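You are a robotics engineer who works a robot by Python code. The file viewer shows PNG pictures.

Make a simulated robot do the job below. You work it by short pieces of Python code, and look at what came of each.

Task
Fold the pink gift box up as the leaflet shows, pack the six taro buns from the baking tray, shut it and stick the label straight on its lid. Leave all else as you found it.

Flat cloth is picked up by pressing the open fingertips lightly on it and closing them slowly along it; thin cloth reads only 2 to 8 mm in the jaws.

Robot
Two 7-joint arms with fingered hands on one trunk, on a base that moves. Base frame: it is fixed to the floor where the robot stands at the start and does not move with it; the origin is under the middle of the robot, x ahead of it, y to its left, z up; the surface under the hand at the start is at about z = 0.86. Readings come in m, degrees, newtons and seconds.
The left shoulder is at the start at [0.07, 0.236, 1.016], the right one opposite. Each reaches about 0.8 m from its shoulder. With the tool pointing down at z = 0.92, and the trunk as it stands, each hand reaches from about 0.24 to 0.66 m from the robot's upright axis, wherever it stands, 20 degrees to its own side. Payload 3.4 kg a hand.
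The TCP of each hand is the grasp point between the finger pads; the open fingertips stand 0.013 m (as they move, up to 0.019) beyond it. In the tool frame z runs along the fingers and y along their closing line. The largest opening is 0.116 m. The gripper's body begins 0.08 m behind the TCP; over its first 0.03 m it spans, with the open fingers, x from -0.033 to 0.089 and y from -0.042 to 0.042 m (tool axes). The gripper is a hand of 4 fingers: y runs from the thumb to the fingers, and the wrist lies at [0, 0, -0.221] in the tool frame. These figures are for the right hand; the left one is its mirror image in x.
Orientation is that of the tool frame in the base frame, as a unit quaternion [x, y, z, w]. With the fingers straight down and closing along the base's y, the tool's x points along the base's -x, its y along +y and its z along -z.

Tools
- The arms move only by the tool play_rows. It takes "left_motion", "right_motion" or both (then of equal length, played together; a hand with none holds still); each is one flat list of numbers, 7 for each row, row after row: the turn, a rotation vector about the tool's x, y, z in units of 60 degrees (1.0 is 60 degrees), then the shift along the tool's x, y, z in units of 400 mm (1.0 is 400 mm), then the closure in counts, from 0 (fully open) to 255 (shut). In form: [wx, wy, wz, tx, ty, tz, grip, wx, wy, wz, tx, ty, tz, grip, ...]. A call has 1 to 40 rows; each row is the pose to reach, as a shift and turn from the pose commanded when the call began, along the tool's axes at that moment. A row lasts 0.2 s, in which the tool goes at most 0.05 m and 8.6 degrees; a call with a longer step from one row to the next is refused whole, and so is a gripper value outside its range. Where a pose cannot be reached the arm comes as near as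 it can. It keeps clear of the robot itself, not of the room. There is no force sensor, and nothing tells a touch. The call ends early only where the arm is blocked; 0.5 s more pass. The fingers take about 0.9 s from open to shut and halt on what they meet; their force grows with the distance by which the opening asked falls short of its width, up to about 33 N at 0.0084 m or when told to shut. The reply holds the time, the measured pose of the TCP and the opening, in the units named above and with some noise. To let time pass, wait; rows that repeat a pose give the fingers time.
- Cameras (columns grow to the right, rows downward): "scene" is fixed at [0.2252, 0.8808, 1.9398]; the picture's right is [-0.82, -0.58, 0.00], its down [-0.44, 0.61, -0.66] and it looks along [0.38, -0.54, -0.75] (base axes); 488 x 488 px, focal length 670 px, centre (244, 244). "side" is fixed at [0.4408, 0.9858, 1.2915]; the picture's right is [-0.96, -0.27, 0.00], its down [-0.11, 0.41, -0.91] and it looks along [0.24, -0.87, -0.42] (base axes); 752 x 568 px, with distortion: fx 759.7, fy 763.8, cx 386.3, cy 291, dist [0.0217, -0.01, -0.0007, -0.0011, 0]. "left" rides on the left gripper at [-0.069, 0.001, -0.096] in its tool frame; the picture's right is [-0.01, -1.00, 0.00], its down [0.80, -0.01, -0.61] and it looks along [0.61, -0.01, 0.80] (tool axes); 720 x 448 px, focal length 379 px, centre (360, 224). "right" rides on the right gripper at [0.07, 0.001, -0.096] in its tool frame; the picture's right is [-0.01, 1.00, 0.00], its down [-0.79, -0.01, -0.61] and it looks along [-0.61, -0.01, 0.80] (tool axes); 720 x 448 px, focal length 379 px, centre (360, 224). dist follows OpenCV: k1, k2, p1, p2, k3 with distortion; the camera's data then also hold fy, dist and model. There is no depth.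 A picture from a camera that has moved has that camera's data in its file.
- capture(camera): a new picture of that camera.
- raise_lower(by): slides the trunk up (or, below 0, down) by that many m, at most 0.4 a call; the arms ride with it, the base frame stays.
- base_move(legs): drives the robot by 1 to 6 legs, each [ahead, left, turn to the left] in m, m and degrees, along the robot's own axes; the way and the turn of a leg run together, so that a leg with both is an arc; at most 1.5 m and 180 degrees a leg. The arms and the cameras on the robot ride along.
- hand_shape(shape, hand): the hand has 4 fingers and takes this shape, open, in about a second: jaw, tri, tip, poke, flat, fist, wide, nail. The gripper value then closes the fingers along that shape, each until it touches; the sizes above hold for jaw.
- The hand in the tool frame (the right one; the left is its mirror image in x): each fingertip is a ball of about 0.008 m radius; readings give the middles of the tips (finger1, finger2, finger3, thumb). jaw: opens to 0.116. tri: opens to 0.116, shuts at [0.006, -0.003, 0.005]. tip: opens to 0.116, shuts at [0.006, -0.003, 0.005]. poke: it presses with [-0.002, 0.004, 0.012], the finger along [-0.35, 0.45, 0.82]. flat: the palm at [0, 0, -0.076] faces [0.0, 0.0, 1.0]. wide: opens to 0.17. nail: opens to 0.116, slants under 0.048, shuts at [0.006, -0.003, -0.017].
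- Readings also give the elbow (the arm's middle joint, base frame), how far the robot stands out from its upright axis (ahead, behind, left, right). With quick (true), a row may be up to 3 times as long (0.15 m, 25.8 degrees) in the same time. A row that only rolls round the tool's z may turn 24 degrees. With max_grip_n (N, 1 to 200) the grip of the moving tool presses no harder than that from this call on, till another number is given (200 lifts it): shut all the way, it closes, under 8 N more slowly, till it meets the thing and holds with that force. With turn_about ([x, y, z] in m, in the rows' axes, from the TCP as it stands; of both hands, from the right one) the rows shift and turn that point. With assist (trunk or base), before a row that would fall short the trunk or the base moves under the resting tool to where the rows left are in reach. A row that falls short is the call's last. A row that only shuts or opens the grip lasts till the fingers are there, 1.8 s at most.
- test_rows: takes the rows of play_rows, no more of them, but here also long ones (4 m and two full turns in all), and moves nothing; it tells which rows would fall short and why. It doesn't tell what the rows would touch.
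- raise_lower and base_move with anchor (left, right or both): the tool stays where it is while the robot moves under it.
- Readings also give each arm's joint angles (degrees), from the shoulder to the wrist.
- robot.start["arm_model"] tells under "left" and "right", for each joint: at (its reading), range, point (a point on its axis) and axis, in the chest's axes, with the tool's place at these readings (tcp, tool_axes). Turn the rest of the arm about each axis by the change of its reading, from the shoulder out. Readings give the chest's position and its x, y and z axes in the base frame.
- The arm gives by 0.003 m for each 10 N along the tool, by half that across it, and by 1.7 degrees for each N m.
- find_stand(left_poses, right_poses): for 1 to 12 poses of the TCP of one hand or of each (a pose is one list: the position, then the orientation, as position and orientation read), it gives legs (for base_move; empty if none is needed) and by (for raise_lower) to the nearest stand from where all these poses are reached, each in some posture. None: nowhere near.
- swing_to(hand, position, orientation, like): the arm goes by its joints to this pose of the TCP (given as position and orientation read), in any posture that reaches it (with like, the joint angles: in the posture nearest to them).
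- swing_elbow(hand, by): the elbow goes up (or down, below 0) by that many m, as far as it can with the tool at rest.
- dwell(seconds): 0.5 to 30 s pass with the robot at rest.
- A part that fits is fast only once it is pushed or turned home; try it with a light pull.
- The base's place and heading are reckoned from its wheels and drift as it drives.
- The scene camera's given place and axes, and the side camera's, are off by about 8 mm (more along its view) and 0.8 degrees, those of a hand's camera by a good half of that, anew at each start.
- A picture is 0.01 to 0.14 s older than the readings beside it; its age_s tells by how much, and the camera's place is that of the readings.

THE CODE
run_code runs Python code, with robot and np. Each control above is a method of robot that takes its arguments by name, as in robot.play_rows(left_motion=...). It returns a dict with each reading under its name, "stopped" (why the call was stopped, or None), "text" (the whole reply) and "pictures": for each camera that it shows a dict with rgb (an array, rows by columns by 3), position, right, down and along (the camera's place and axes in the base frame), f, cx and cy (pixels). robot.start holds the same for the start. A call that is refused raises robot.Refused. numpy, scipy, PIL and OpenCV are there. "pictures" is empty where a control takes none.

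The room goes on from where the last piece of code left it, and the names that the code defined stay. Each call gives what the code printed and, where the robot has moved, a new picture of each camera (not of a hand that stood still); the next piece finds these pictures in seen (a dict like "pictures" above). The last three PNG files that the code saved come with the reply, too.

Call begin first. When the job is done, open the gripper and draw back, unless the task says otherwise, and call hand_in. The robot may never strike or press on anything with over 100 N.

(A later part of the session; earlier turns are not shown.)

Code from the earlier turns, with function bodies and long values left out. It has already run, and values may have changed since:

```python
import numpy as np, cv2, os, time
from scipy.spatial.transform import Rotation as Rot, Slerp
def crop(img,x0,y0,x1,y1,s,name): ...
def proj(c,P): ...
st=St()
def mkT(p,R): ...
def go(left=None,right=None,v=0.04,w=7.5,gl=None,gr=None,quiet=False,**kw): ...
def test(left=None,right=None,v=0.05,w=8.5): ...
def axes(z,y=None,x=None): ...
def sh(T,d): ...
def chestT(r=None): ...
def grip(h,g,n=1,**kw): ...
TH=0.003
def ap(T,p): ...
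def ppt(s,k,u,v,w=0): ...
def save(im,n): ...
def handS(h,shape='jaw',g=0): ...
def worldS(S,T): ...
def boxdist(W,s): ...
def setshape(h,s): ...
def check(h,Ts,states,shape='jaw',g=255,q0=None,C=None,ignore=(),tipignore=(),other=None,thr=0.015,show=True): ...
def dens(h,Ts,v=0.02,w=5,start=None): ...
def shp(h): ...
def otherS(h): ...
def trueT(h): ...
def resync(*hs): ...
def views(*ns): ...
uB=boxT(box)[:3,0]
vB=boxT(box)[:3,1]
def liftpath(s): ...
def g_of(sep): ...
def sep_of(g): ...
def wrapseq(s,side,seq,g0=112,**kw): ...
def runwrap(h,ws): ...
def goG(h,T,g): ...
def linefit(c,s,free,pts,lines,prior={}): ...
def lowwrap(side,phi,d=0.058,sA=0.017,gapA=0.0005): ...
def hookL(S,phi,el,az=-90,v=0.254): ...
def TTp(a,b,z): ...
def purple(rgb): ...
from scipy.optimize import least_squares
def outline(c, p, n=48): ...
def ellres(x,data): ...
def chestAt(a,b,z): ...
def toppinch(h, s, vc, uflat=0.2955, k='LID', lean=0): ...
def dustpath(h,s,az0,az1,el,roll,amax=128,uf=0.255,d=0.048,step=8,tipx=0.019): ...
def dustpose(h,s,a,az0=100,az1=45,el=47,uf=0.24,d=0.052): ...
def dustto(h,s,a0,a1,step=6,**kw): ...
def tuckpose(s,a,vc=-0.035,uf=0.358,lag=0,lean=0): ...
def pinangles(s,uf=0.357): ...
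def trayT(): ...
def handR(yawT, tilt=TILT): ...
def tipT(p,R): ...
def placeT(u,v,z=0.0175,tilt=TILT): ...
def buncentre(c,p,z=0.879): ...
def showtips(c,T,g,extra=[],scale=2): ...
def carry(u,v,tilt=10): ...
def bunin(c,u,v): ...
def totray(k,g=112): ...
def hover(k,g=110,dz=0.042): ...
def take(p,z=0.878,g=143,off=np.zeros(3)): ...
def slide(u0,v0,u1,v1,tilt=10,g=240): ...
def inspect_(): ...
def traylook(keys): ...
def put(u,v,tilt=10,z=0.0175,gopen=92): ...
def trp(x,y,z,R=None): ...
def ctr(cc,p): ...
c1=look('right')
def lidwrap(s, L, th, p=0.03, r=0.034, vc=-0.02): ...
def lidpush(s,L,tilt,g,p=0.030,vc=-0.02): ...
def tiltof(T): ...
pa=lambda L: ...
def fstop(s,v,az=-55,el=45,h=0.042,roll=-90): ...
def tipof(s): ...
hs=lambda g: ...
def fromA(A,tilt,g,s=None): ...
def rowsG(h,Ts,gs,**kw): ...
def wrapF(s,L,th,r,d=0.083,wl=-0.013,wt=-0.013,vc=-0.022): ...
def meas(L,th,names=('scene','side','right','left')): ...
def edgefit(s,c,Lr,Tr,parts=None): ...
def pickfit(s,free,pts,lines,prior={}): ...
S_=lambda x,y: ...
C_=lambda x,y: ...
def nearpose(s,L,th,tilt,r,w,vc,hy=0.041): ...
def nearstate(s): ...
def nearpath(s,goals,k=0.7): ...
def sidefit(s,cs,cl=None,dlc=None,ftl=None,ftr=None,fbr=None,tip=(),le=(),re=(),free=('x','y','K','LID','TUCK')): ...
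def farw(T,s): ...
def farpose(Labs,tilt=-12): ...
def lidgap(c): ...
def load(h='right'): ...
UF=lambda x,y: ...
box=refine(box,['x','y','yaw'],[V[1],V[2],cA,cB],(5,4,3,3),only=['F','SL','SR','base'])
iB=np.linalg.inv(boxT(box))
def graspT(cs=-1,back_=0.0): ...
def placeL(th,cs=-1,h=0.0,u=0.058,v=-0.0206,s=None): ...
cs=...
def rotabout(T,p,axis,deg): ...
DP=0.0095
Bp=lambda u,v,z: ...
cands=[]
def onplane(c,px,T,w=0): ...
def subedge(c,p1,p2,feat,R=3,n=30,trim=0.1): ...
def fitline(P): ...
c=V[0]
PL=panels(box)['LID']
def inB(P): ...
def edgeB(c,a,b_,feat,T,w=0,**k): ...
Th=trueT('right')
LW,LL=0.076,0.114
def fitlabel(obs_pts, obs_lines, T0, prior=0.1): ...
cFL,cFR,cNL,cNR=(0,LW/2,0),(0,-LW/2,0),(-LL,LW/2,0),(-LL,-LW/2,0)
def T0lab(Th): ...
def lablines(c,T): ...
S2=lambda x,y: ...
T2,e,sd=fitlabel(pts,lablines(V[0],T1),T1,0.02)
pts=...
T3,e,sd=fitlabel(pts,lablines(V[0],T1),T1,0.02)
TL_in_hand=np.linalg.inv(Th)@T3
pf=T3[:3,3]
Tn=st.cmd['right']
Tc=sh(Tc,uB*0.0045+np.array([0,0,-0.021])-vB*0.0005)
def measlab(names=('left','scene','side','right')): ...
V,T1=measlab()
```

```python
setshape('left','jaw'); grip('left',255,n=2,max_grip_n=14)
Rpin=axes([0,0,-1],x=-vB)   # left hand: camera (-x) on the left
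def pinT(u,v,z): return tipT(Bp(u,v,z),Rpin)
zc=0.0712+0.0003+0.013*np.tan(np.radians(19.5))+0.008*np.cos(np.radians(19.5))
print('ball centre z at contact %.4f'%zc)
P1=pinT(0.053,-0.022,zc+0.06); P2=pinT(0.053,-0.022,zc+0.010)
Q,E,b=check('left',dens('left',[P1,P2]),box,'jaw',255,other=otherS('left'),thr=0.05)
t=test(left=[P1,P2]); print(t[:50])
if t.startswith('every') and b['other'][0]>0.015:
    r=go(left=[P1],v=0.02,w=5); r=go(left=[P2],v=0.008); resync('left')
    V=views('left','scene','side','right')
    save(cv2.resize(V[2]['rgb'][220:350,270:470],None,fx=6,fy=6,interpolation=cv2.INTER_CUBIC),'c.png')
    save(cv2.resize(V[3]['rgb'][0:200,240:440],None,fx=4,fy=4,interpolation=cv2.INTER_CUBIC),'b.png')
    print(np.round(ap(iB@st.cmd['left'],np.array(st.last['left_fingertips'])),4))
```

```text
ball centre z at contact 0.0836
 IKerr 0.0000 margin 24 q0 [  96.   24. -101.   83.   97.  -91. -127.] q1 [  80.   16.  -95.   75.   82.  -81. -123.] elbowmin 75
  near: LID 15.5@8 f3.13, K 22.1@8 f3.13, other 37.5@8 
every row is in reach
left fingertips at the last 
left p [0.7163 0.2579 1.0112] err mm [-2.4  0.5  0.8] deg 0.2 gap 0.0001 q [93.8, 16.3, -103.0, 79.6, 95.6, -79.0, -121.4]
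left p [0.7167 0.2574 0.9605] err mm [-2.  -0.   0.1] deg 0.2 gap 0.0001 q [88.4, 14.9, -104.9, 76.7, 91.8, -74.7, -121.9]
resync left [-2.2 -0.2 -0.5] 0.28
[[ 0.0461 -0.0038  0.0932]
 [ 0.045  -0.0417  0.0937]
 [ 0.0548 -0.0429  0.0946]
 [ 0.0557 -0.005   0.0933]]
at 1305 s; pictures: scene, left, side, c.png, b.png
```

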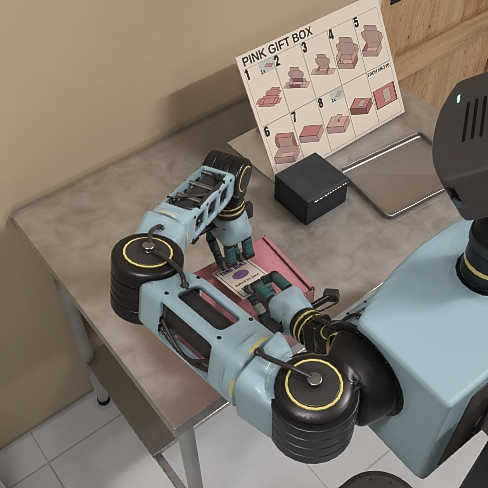

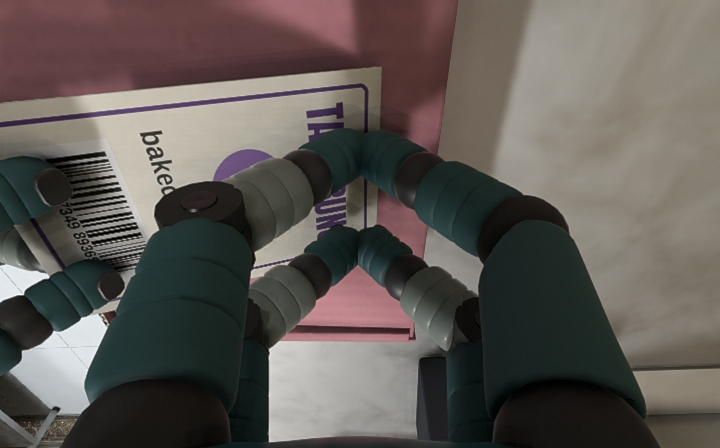

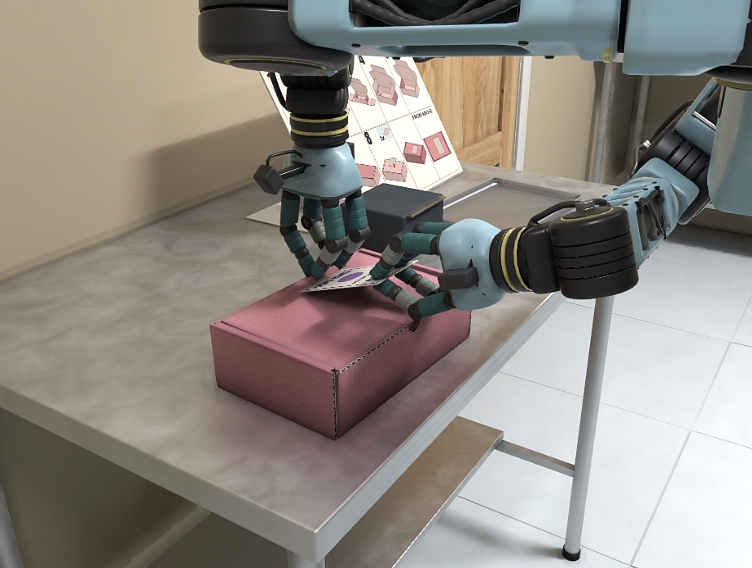

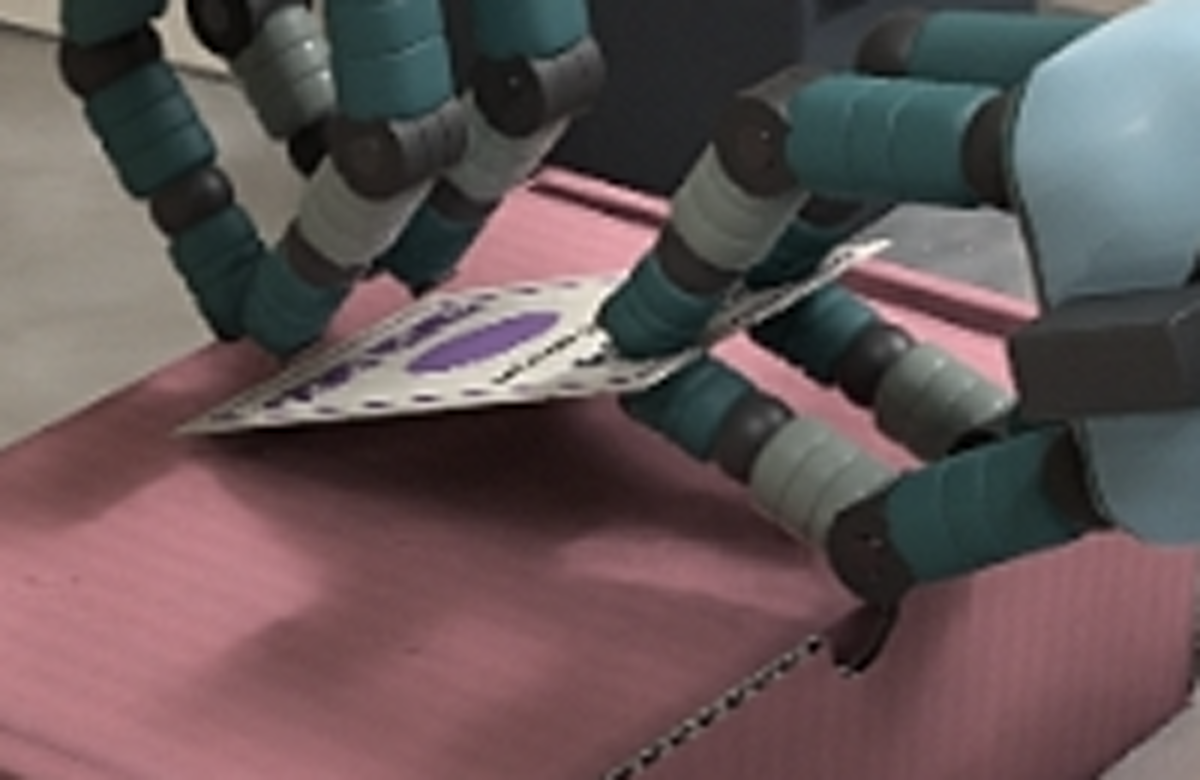

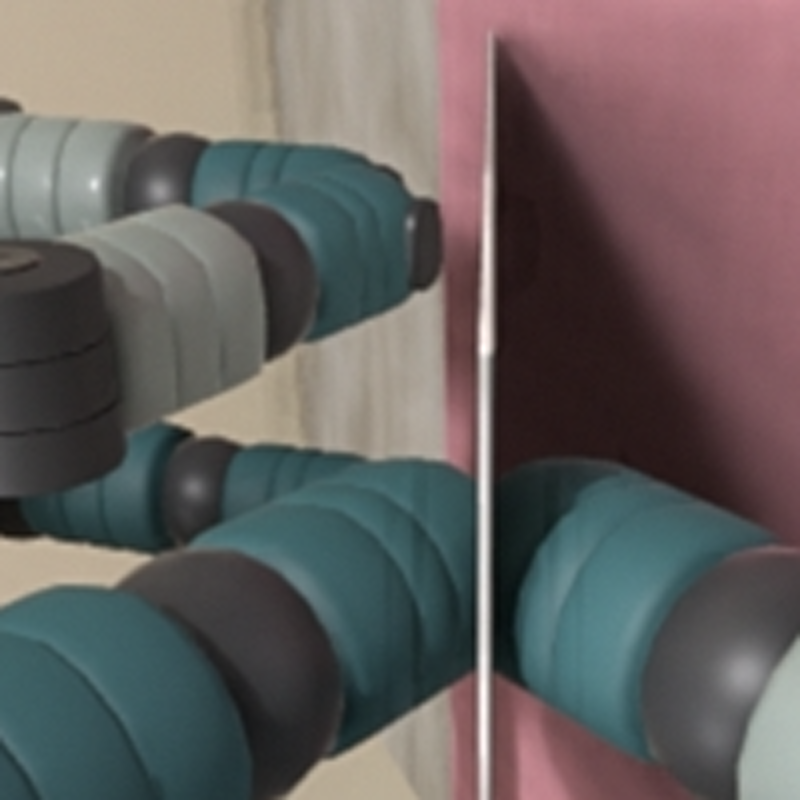

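```python
cprev=robot.start['pictures']['side'] if False else None
now=V[2]['rgb']; 
a=cs['rgb']  # earlier picture (lid half shut)
c1=views('side')[0]['rgb']
def crop(im,x0,y0,x1,y1,k): return cv2.resize(im[y0:y1,x0:x1],None,fx=k,fy=k,interpolation=cv2.INTER_CUBIC)
save(np.hstack([crop(a,305,350,365,450,8),crop(now,305,350,365,450,8),crop(c1,305,350,365,450,8)]),'a.png')
save(np.hstack([crop(now,395,270,485,350,8),crop(c1,395,270,485,350,8)]),'b.png')
c=views('right')[0]; save(crop(c['rgb'],480,0,720,448,2),'c.png')
print(np.round(chestT()[:3,3],4), np.round(ap(iB,trueT('right')[:3,3]),4), np.round(ap(iB,st.cmd['right'][:3,3]),4))
```

```text
Traceback (most recent call last):
  File "code228", line 4, in <module>
    a=cs['rgb']  # earlier picture (lid half shut)
      ~~^^^^^^^
TypeError: 'int' object is not subscriptable
at 1305 s; pictures: none, as the robot has not moved
```

```python
now=V[2]['rgb']
c1=views('side')[0]['rgb']; c2=views('side')[0]['rgb']
def crop(im,x0,y0,x1,y1,k): return cv2.resize(im[y0:y1,x0:x1],None,fx=k,fy=k,interpolation=cv2.INTER_CUBIC)
old=[v for k,v in globals().items() if isinstance(v,dict) and v.get('name')=='side']; print(len(old))
ims=[o['rgb'] for o in old[-1:]]+[now,c1,c2]
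save(np.hstack([crop(im,310,350,355,450,8) for im in ims]),'a.png')
c=views('right')[0]; save(crop(c['rgb'],480,0,720,448,2),'c.png')
print(np.round(chestT()[:3,3],4), np.round(ap(iB,trueT('right')[:3,3]),4), np.round(ap(iB,st.cmd['right'][:3,3]),4))
```

```text
2
[0.2234 0.3721 1.2769] [-0.0415 -0.0217  0.1109] [-0.0415 -0.0214  0.1112]
at 1307 s; pictures: scene, side, a.png, c.png
```

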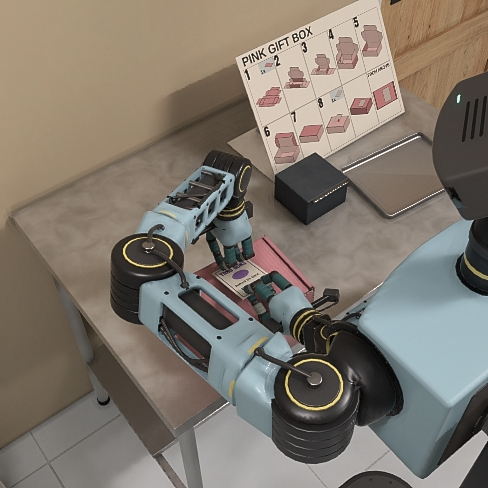

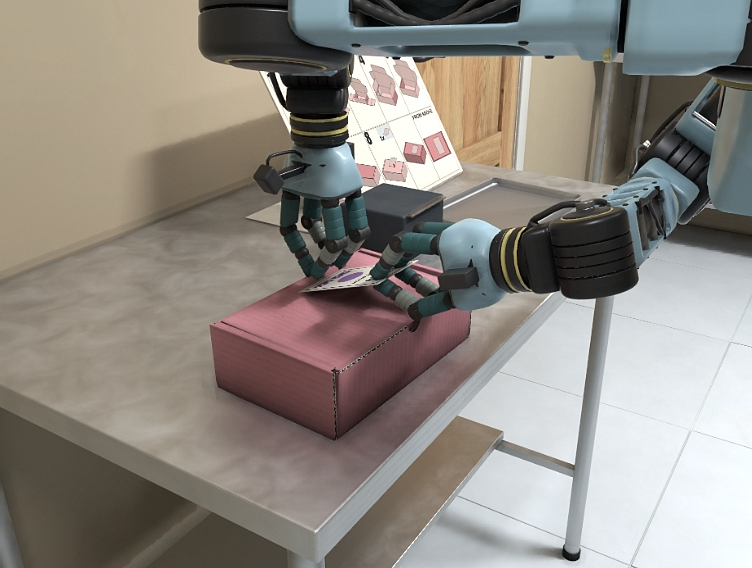

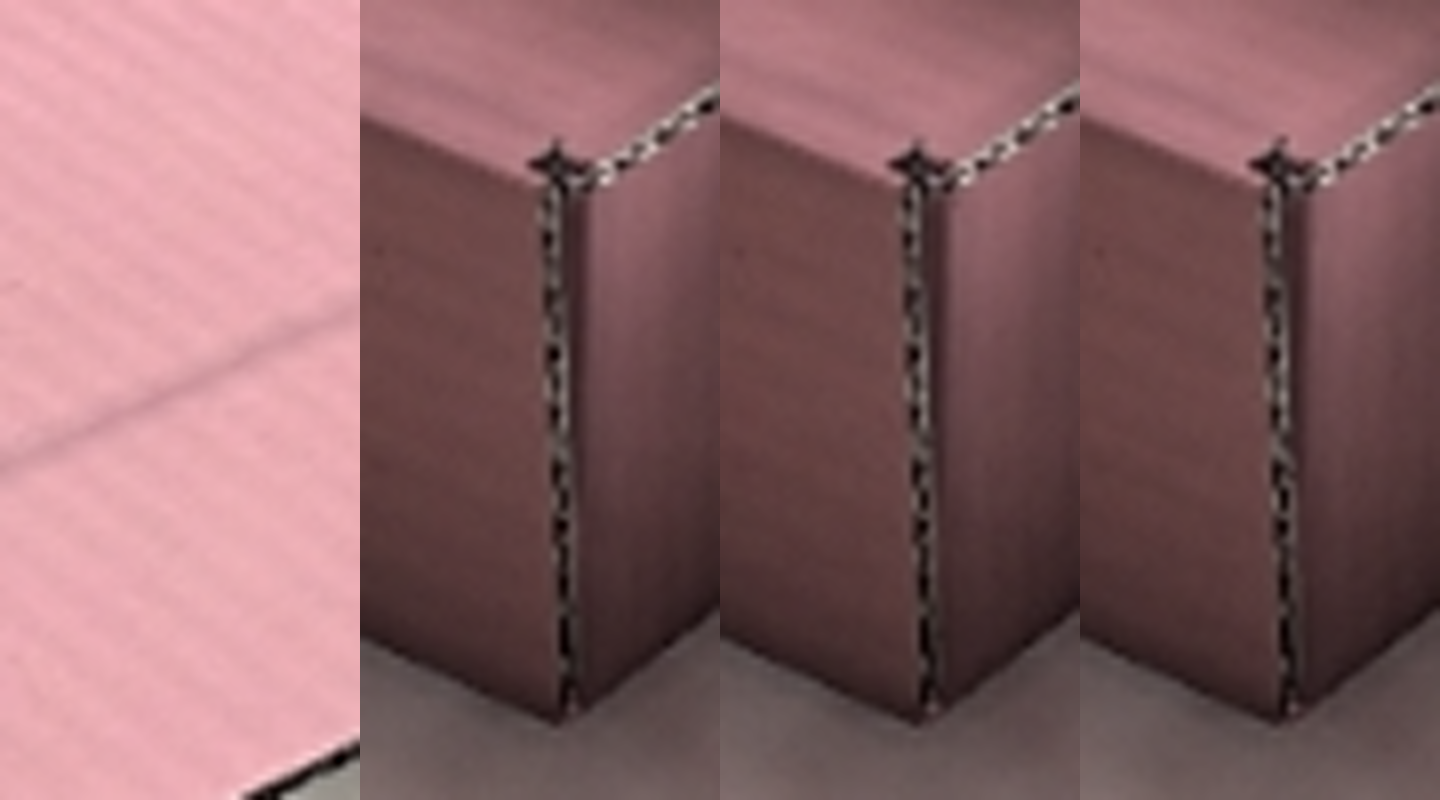

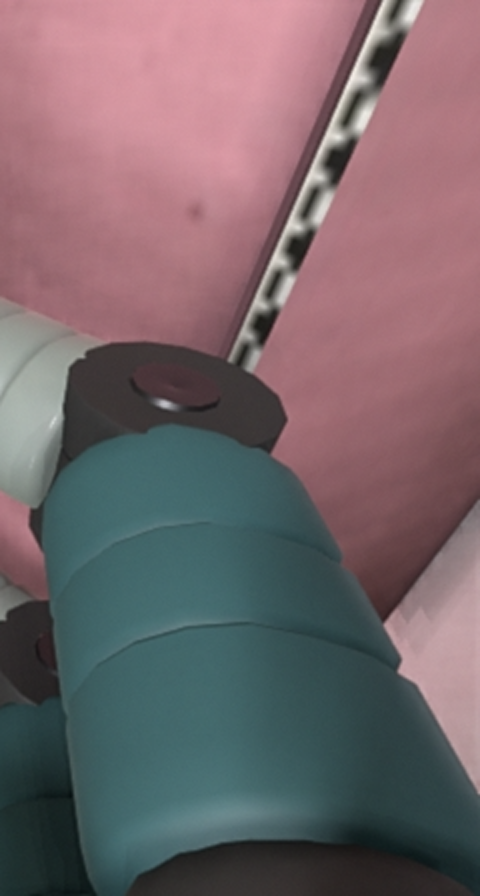

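```python
r=go(left=sh(st.cmd['left'],np.array([0,0,-0.0075])+uB*0.0015),v=0.001)
V=views('left','scene','side','right'); load('left')
save(crop(V[2]['rgb'],270,220,470,350,6),'c.png'); save(crop(V[3]['rgb'],240,0,440,200,4),'b.png')
print(np.round(ap(iB@trueT('left'),np.array(st.last['left_fingertips'])),4))
```

```text
left p [0.718  0.2579 0.9545] err mm [0.2 1.2 2.1] deg 0.1 gap 0.0001 q [87.6, 14.6, -105.1, 76.0, 91.3, -74.2, -122.2]
 d(tool) mm [ 0.1  0.3 -1. ] rot [-0.06  0.04 -0.02] | meas [-1.1  0.4 -2. ] far tip z 0.0866
[[ 0.0473 -0.004   0.0867]
 [ 0.0463 -0.0419  0.0872]
 [ 0.056  -0.043   0.0881]
 [ 0.0569 -0.0051  0.0867]]
at 1309 s; pictures: scene, left, side, c.png, b.png
```

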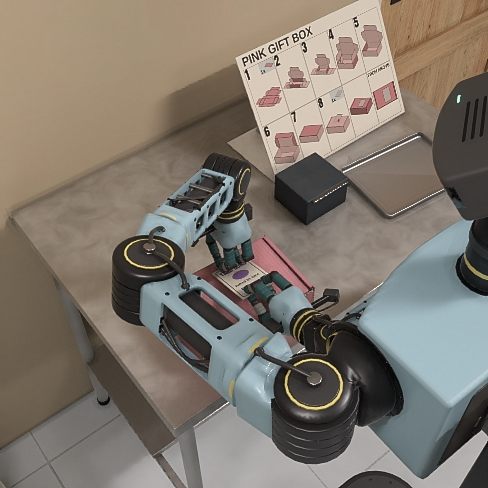

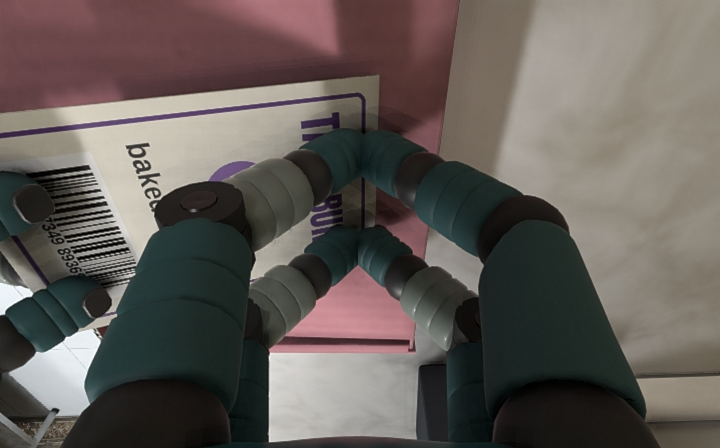

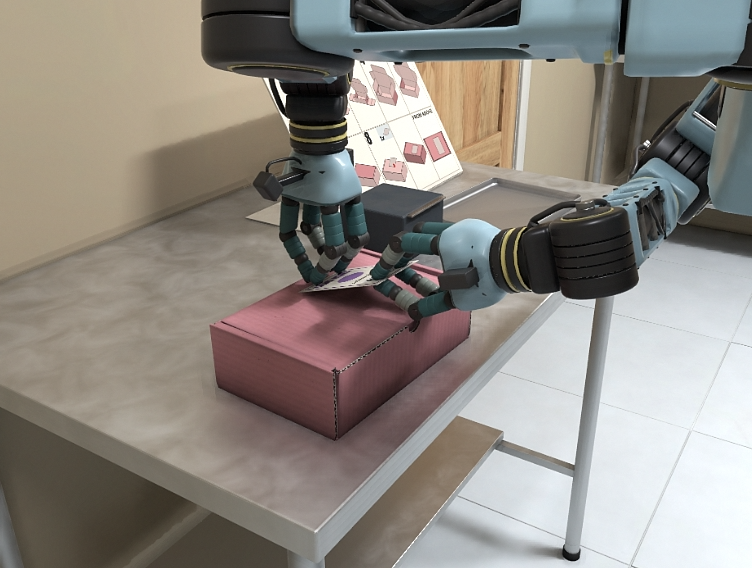

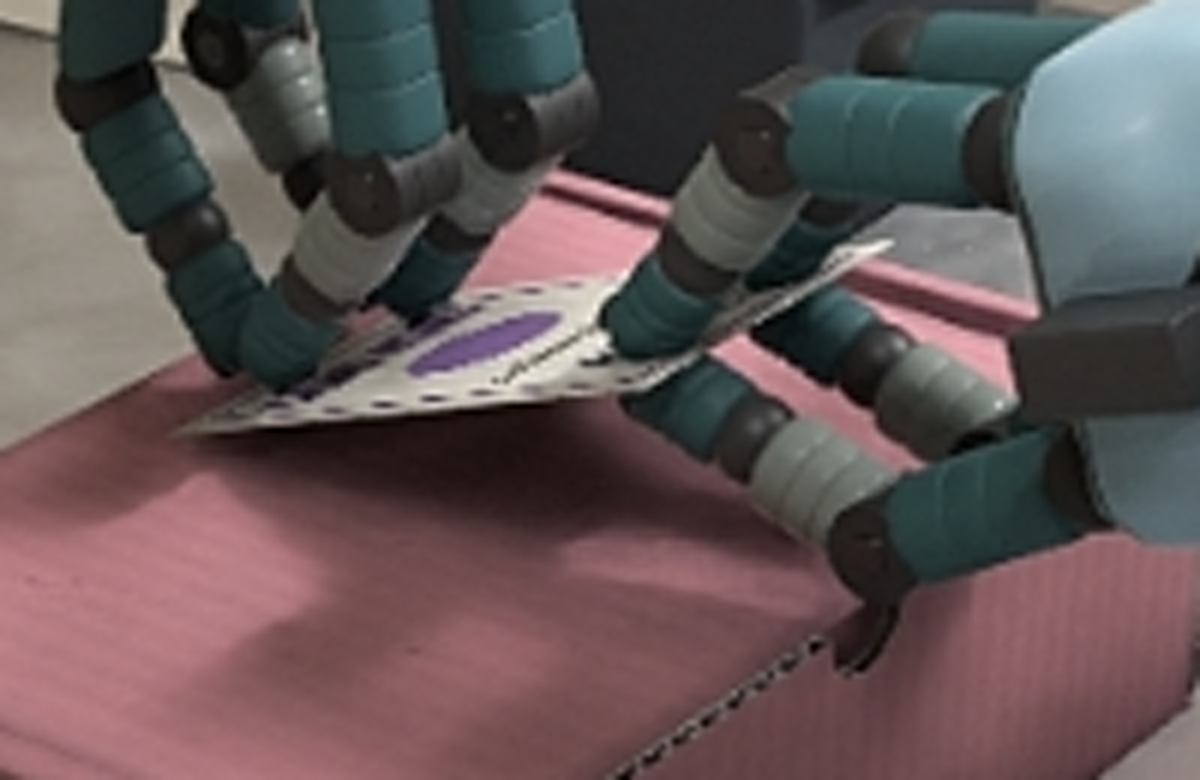

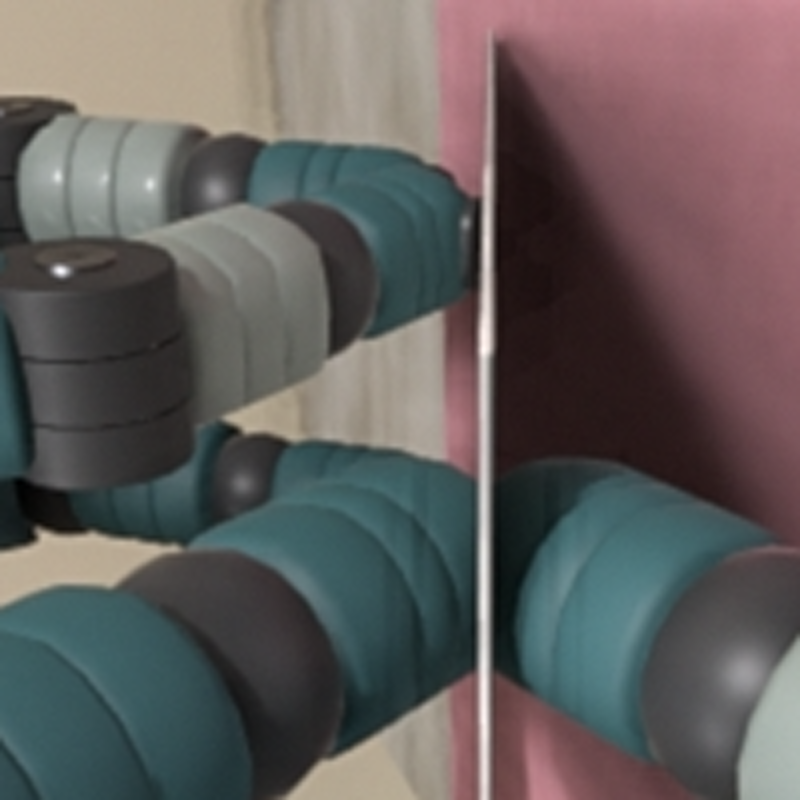

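```python
r=go(left=sh(st.cmd['left'],np.array([0,0,-0.0025])),v=0.001)
V=views('left','scene','side','right'); load('left')
save(crop(V[2]['rgb'],270,220,470,350,6),'c.png'); save(crop(V[3]['rgb'],240,0,440,200,4),'b.png')
print(np.round(ap(iB@trueT('left'),np.array(st.last['left_fingertips'])),4))
```

```text
left p [0.7185 0.2565 0.9531] err mm [ 0.7 -0.2  3.2] deg 0.1 gap 0.0001 q [87.4, 14.4, -105.0, 75.5, 91.3, -74.1, -122.5]
 d(tool) mm [ 0.7 -1.1 -2.6] rot [-0.04  0.05 -0.  ] | meas [-0.  -0.7 -3.2] far tip z 0.0857
[[ 0.0487 -0.0045  0.0858]
 [ 0.0476 -0.0424  0.0863]
 [ 0.0574 -0.0436  0.0872]
 [ 0.0583 -0.0057  0.0858]]
at 1311 s; pictures: scene, side, c.png, b.png
```

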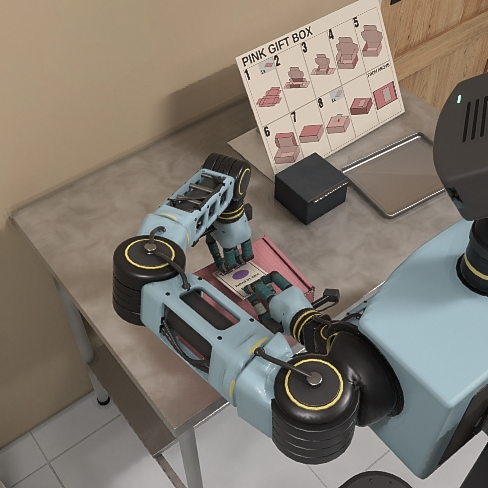

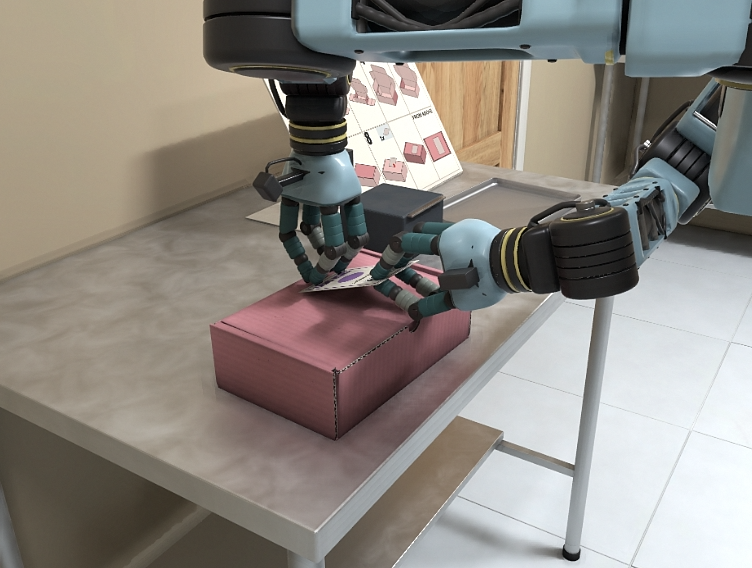

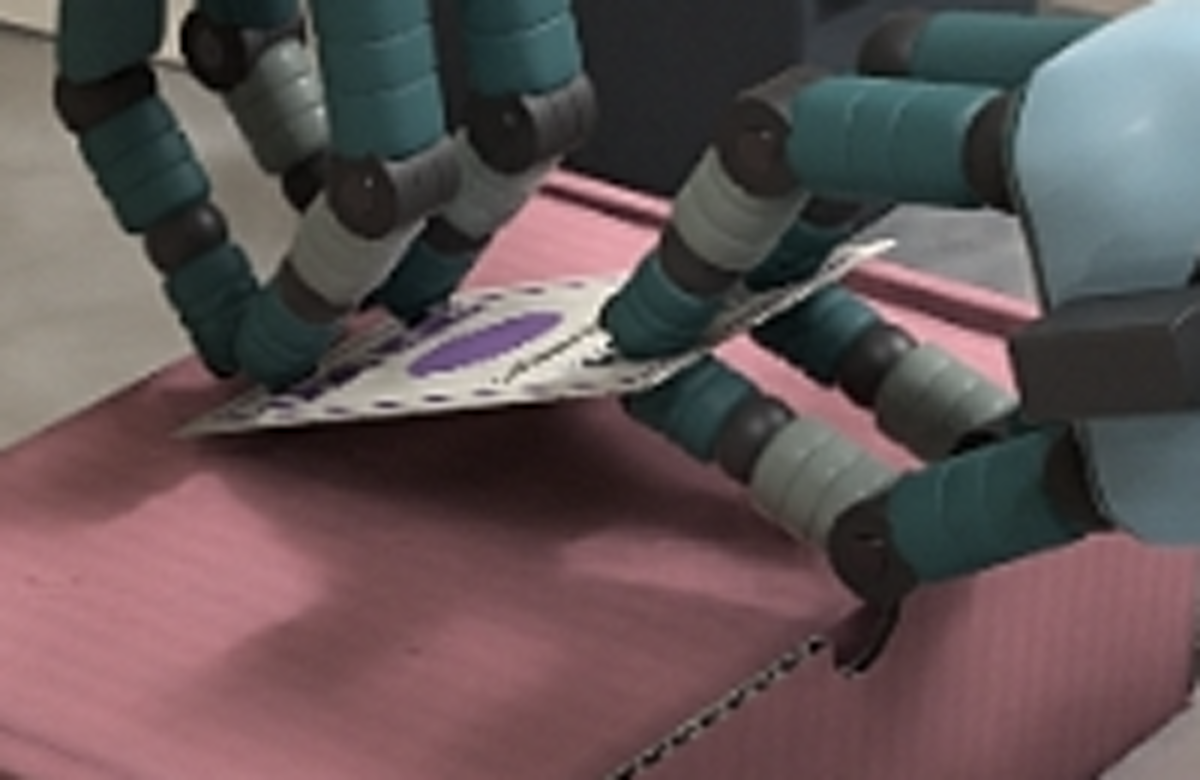

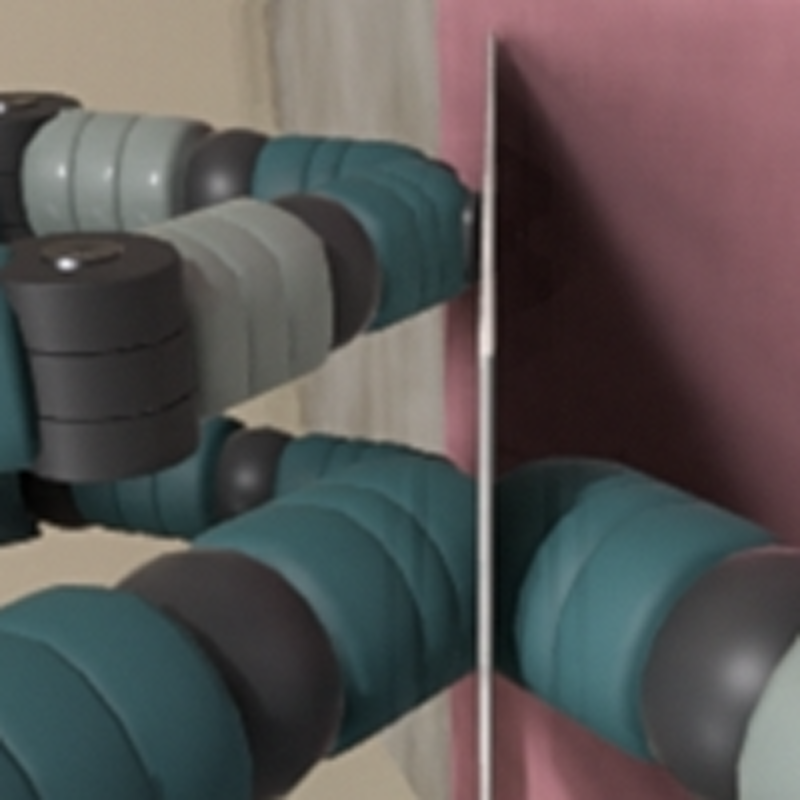

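```python
r=go(left=sh(st.cmd['left'],np.array([0,0,0.001])),v=0.001,quiet=True)
r=grip('right',232,n=2,max_grip_n=7)
V=views('left','scene','side','right'); load('left'); print(st.last['right_fingertips'])
save(crop(V[2]['rgb'],270,220,470,350,6),'c.png'); save(crop(V[3]['rgb'],240,0,440,330,3),'b.png')
print({k:round(v[0]*1000,1) for k,v in boxdist(worldS(handS('right','jaw',232),trueT('right')),box).items() if v[0]<0.02})
```

```text
d(tool) mm [ 0.8 -0.9 -1. ] rot [-0.07 -0.   -0.02] | meas [ 0.1 -0.4 -1.7] far tip z 0.0851
[[0.0188, 0.0144, 0.0053], [-0.0183, 0.0149, 0.0034], [-0.0191, -0.0128, 0.0055], [0.0174, -0.0128, 0.005]]
{'F': 3.2, 'LID': 8.4, 'TUCK': 9.2}
at 1313 s; pictures: scene, right, side, c.png, b.png
```

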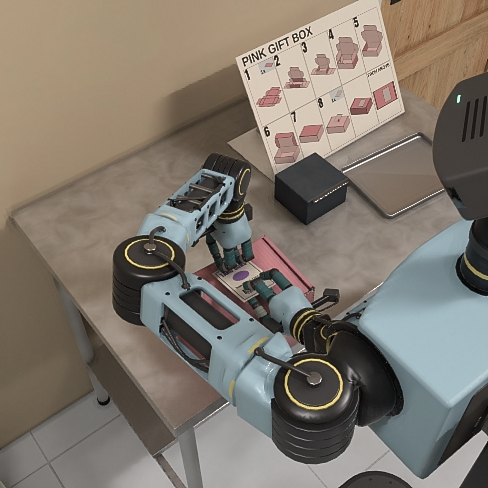

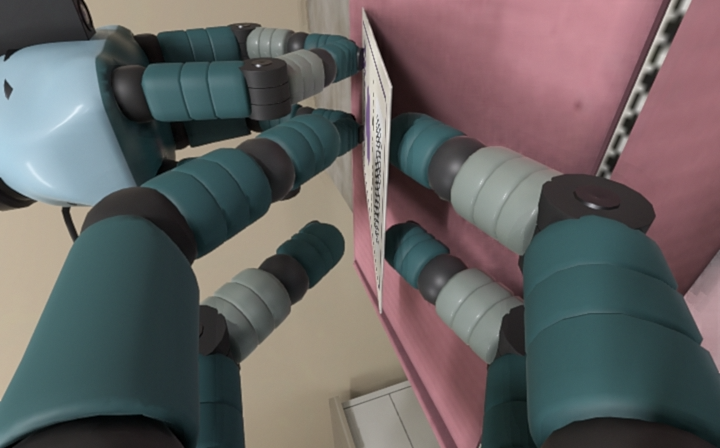

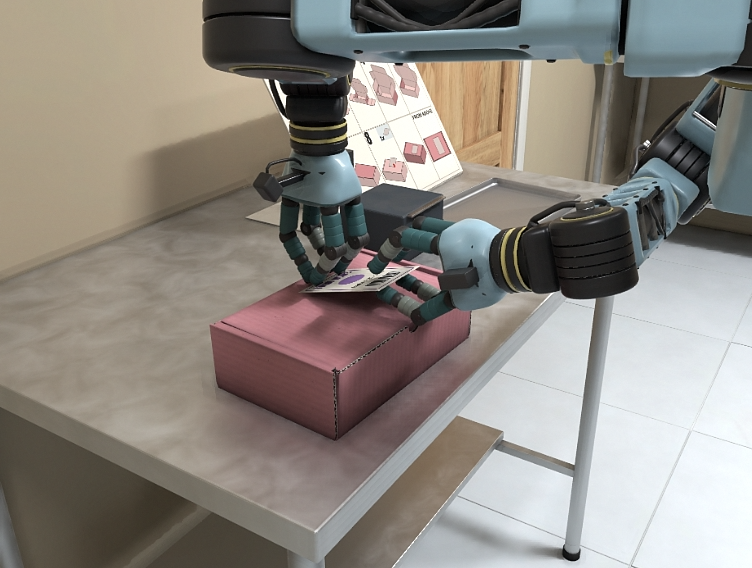

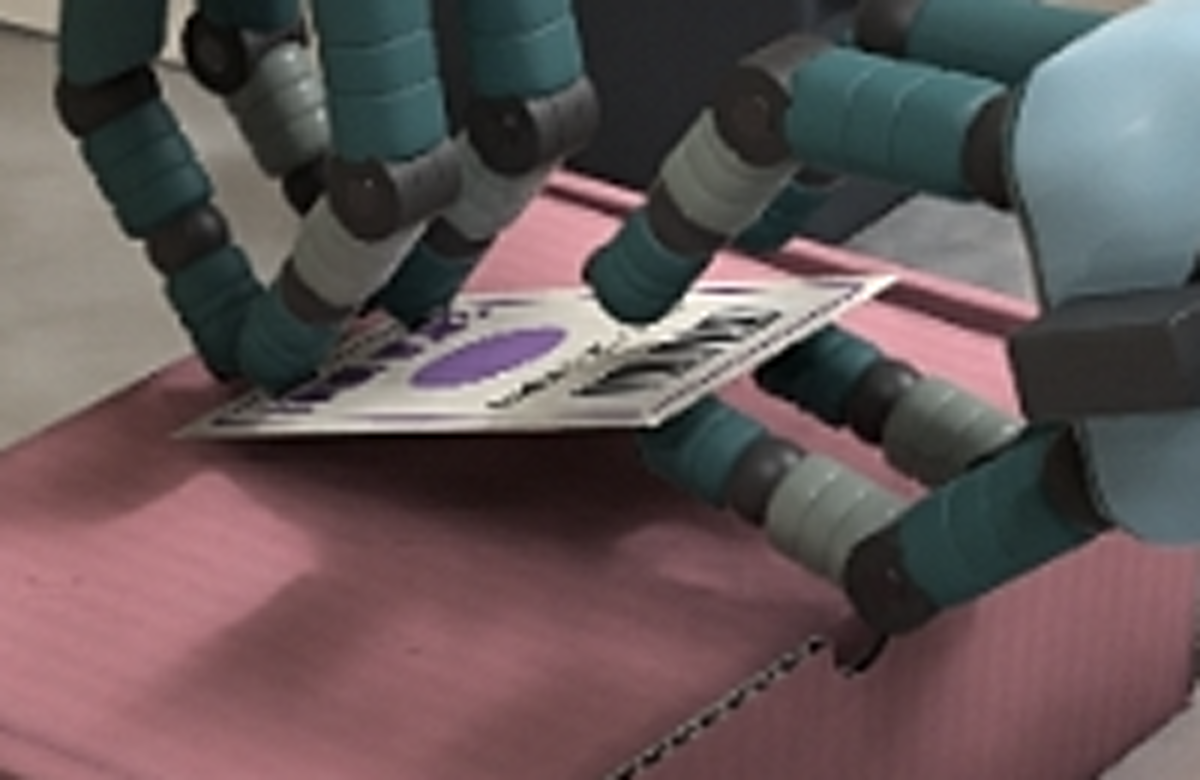

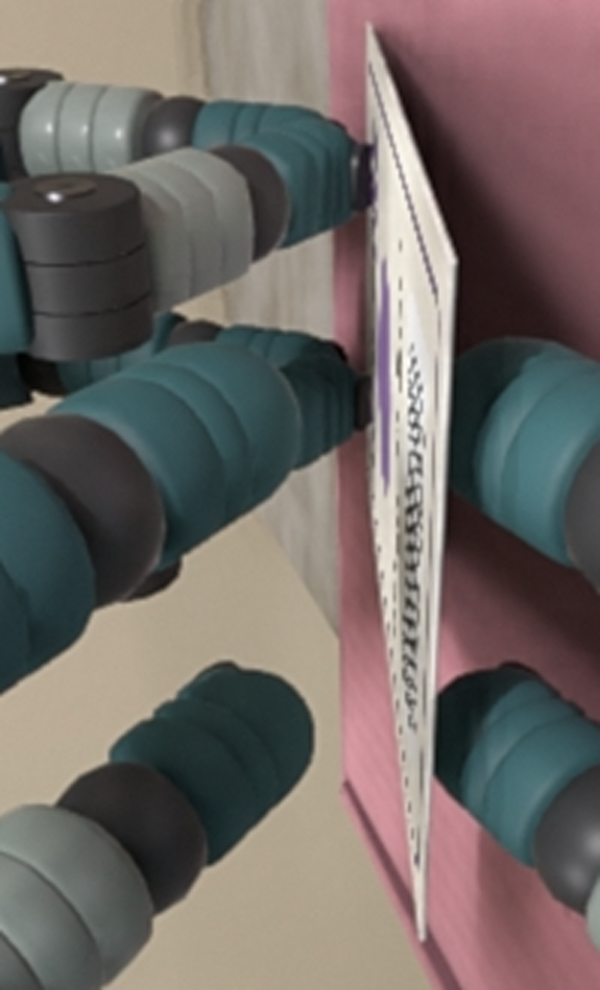

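```python
resync('right')
R0=st.cmd['right']; L0_=st.cmd['left']
Rs=[sh(R0,-uB*d+np.array([0,0,z])) for d,z in ((0.004,0.0005),(0.012,0.0),(0.020,-0.001),(0.032,-0.001))]
Ls_=[sh(L0_,[0,0,z]) for z in (-0.0005,-0.001,-0.0015,-0.002)]
Q,E,b=check('right',Rs,box,'jaw',232,other=otherS('right'),thr=0.02)
t=test(right=Rs); print(t[:40])
if t.startswith('every'):
    r=go(left=Ls_,right=Rs,v=0.002)
    V=views('left','scene','side','right'); load('left')
    save(crop(V[2]['rgb'],270,220,470,350,6),'c.png')
```

```text
resync right [-0.2 -0.3 -0.3] 0.03
 IKerr 0.0000 margin 23 q0 [ 21.   9. -83. 106. -49. -92. -99.] q1 [   3.    6.  -74.  108.  -64.  -83. -106.] elbowmin 106
  near: chest 0.9@3 , F 5.0@0 f1.6, LID 9.9@0 f1.7, TUCK 11.0@0 f1.7
every row is in reach
right fingertips a
left p [0.7188 0.2564 0.9506] err mm [ 1.  -0.3  1.7] deg 0.2 gap 0.0001 q [87.1, 14.5, -105.1, 75.5, 91.0, -73.9, -122.4]
right p [0.5986 0.2999 0.9702] err mm [-1.7 -2.4 -1.5] deg 0.1 gap 0.011 q [26.3, 9.3, -92.4, 108.4, -46.0, -100.8, -93.8]
 d(tool) mm [-1.3 -0.3 -0.7] rot [-0.04 -0.03 -0.06] | meas [ 0.1 -1.  -1.6] far tip z 0.0828
at 1317 s; pictures: scene, right, side, c.png
```

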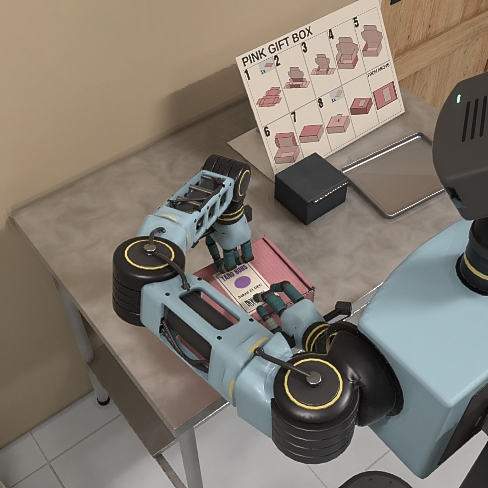

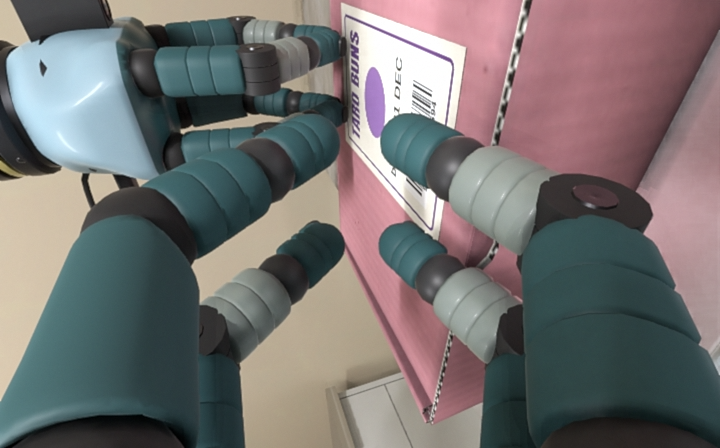

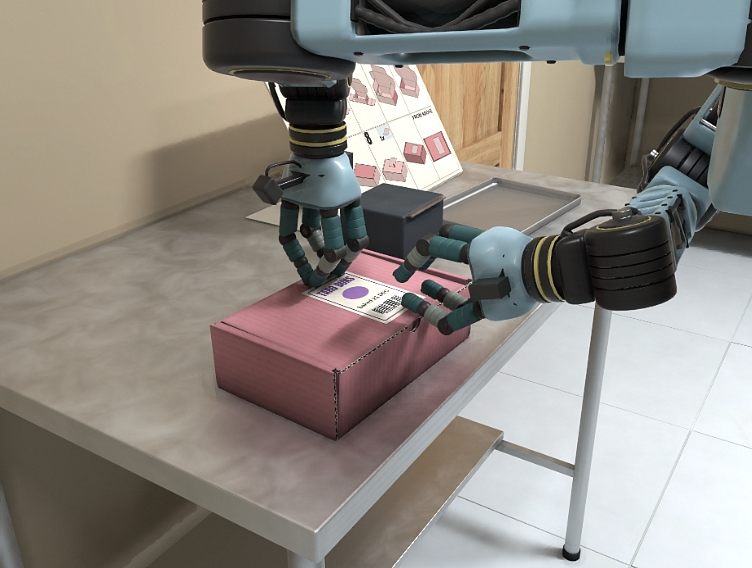

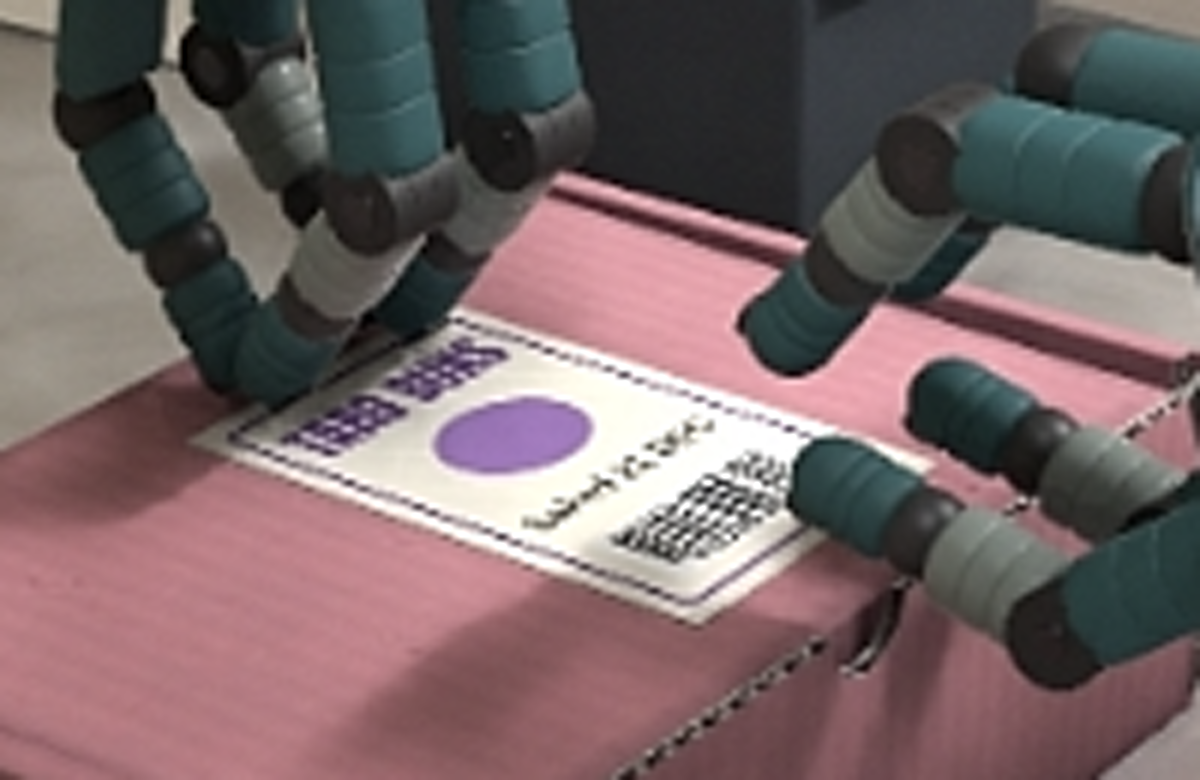

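```python
Ra=sh(st.cmd['right'],np.array([0,0,0.02])-vB*0.05); Rb=mkT(TTp(0.10,-0.50,1.03),st.cmd['right'][:3,:3])
Q,E,b=check('right',dens('right',[Ra,Rb]),box,'jaw',232,other=otherS('right'),thr=0.04)
t=test(right=[Ra,Rb]); print(t[:40])
r=go(left=sh(st.cmd['left'],[0,0,0.03]),v=0.006)
if t.startswith('every'): r=go(right=[Ra,Rb],v=0.02)
Tv=cands[2][1]
r=go(left=Tv,v=0.02,w=5); setshape('left','wide'); resync('left')
V=views('left','scene','side'); c=V[0]
save(cv2.resize(c['rgb'][::-1,::-1],None,fx=2,fy=2,interpolation=cv2.INTER_CUBIC),'a.png')
```

```text
IKerr 0.0023 margin 1 q0 [  17.   12.  -84.  112.  -53.  -94. -101.] q1 [ -3.  60. -45. 143. -35. -69. -98.] elbowmin 112
  near: chest -20.8@6 , F 18.6@0 f1.10, LID 23.7@0 f1.11, TUCK 24.8@0 f1.10, PR 34.0@3 f1.9, SR 34.5@4 f1.8, IR 35.0@3 f1.9, FR 36.2@3 f1.8
every row is in reach
right fingertips a
left p [0.7199 0.2578 0.9796] err mm [2.1 1.1 0.7] deg 0.1 gap 0.0001 q [90.3, 15.2, -104.8, 77.2, 93.4, -75.7, -122.1]
right p [0.5738 0.046  1.0311] err mm [-1.4 -1.1  1.1] deg 0.1 gap 0.011 q [31.0, 69.0, -80.6, 143.5, -32.4, -77.5, -83.4]
left p [0.7237 0.3482 1.0543] err mm [ 0.3 -0.9  1.1] deg 0.1 gap 0.0001 q [98.2, 26.1, -102.7, 85.5, 98.9, -92.7, -126.7]
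resync left [-0.  -0.  -0.6] 0.20
at 1327 s; pictures: scene, right, left, side, a.png
```

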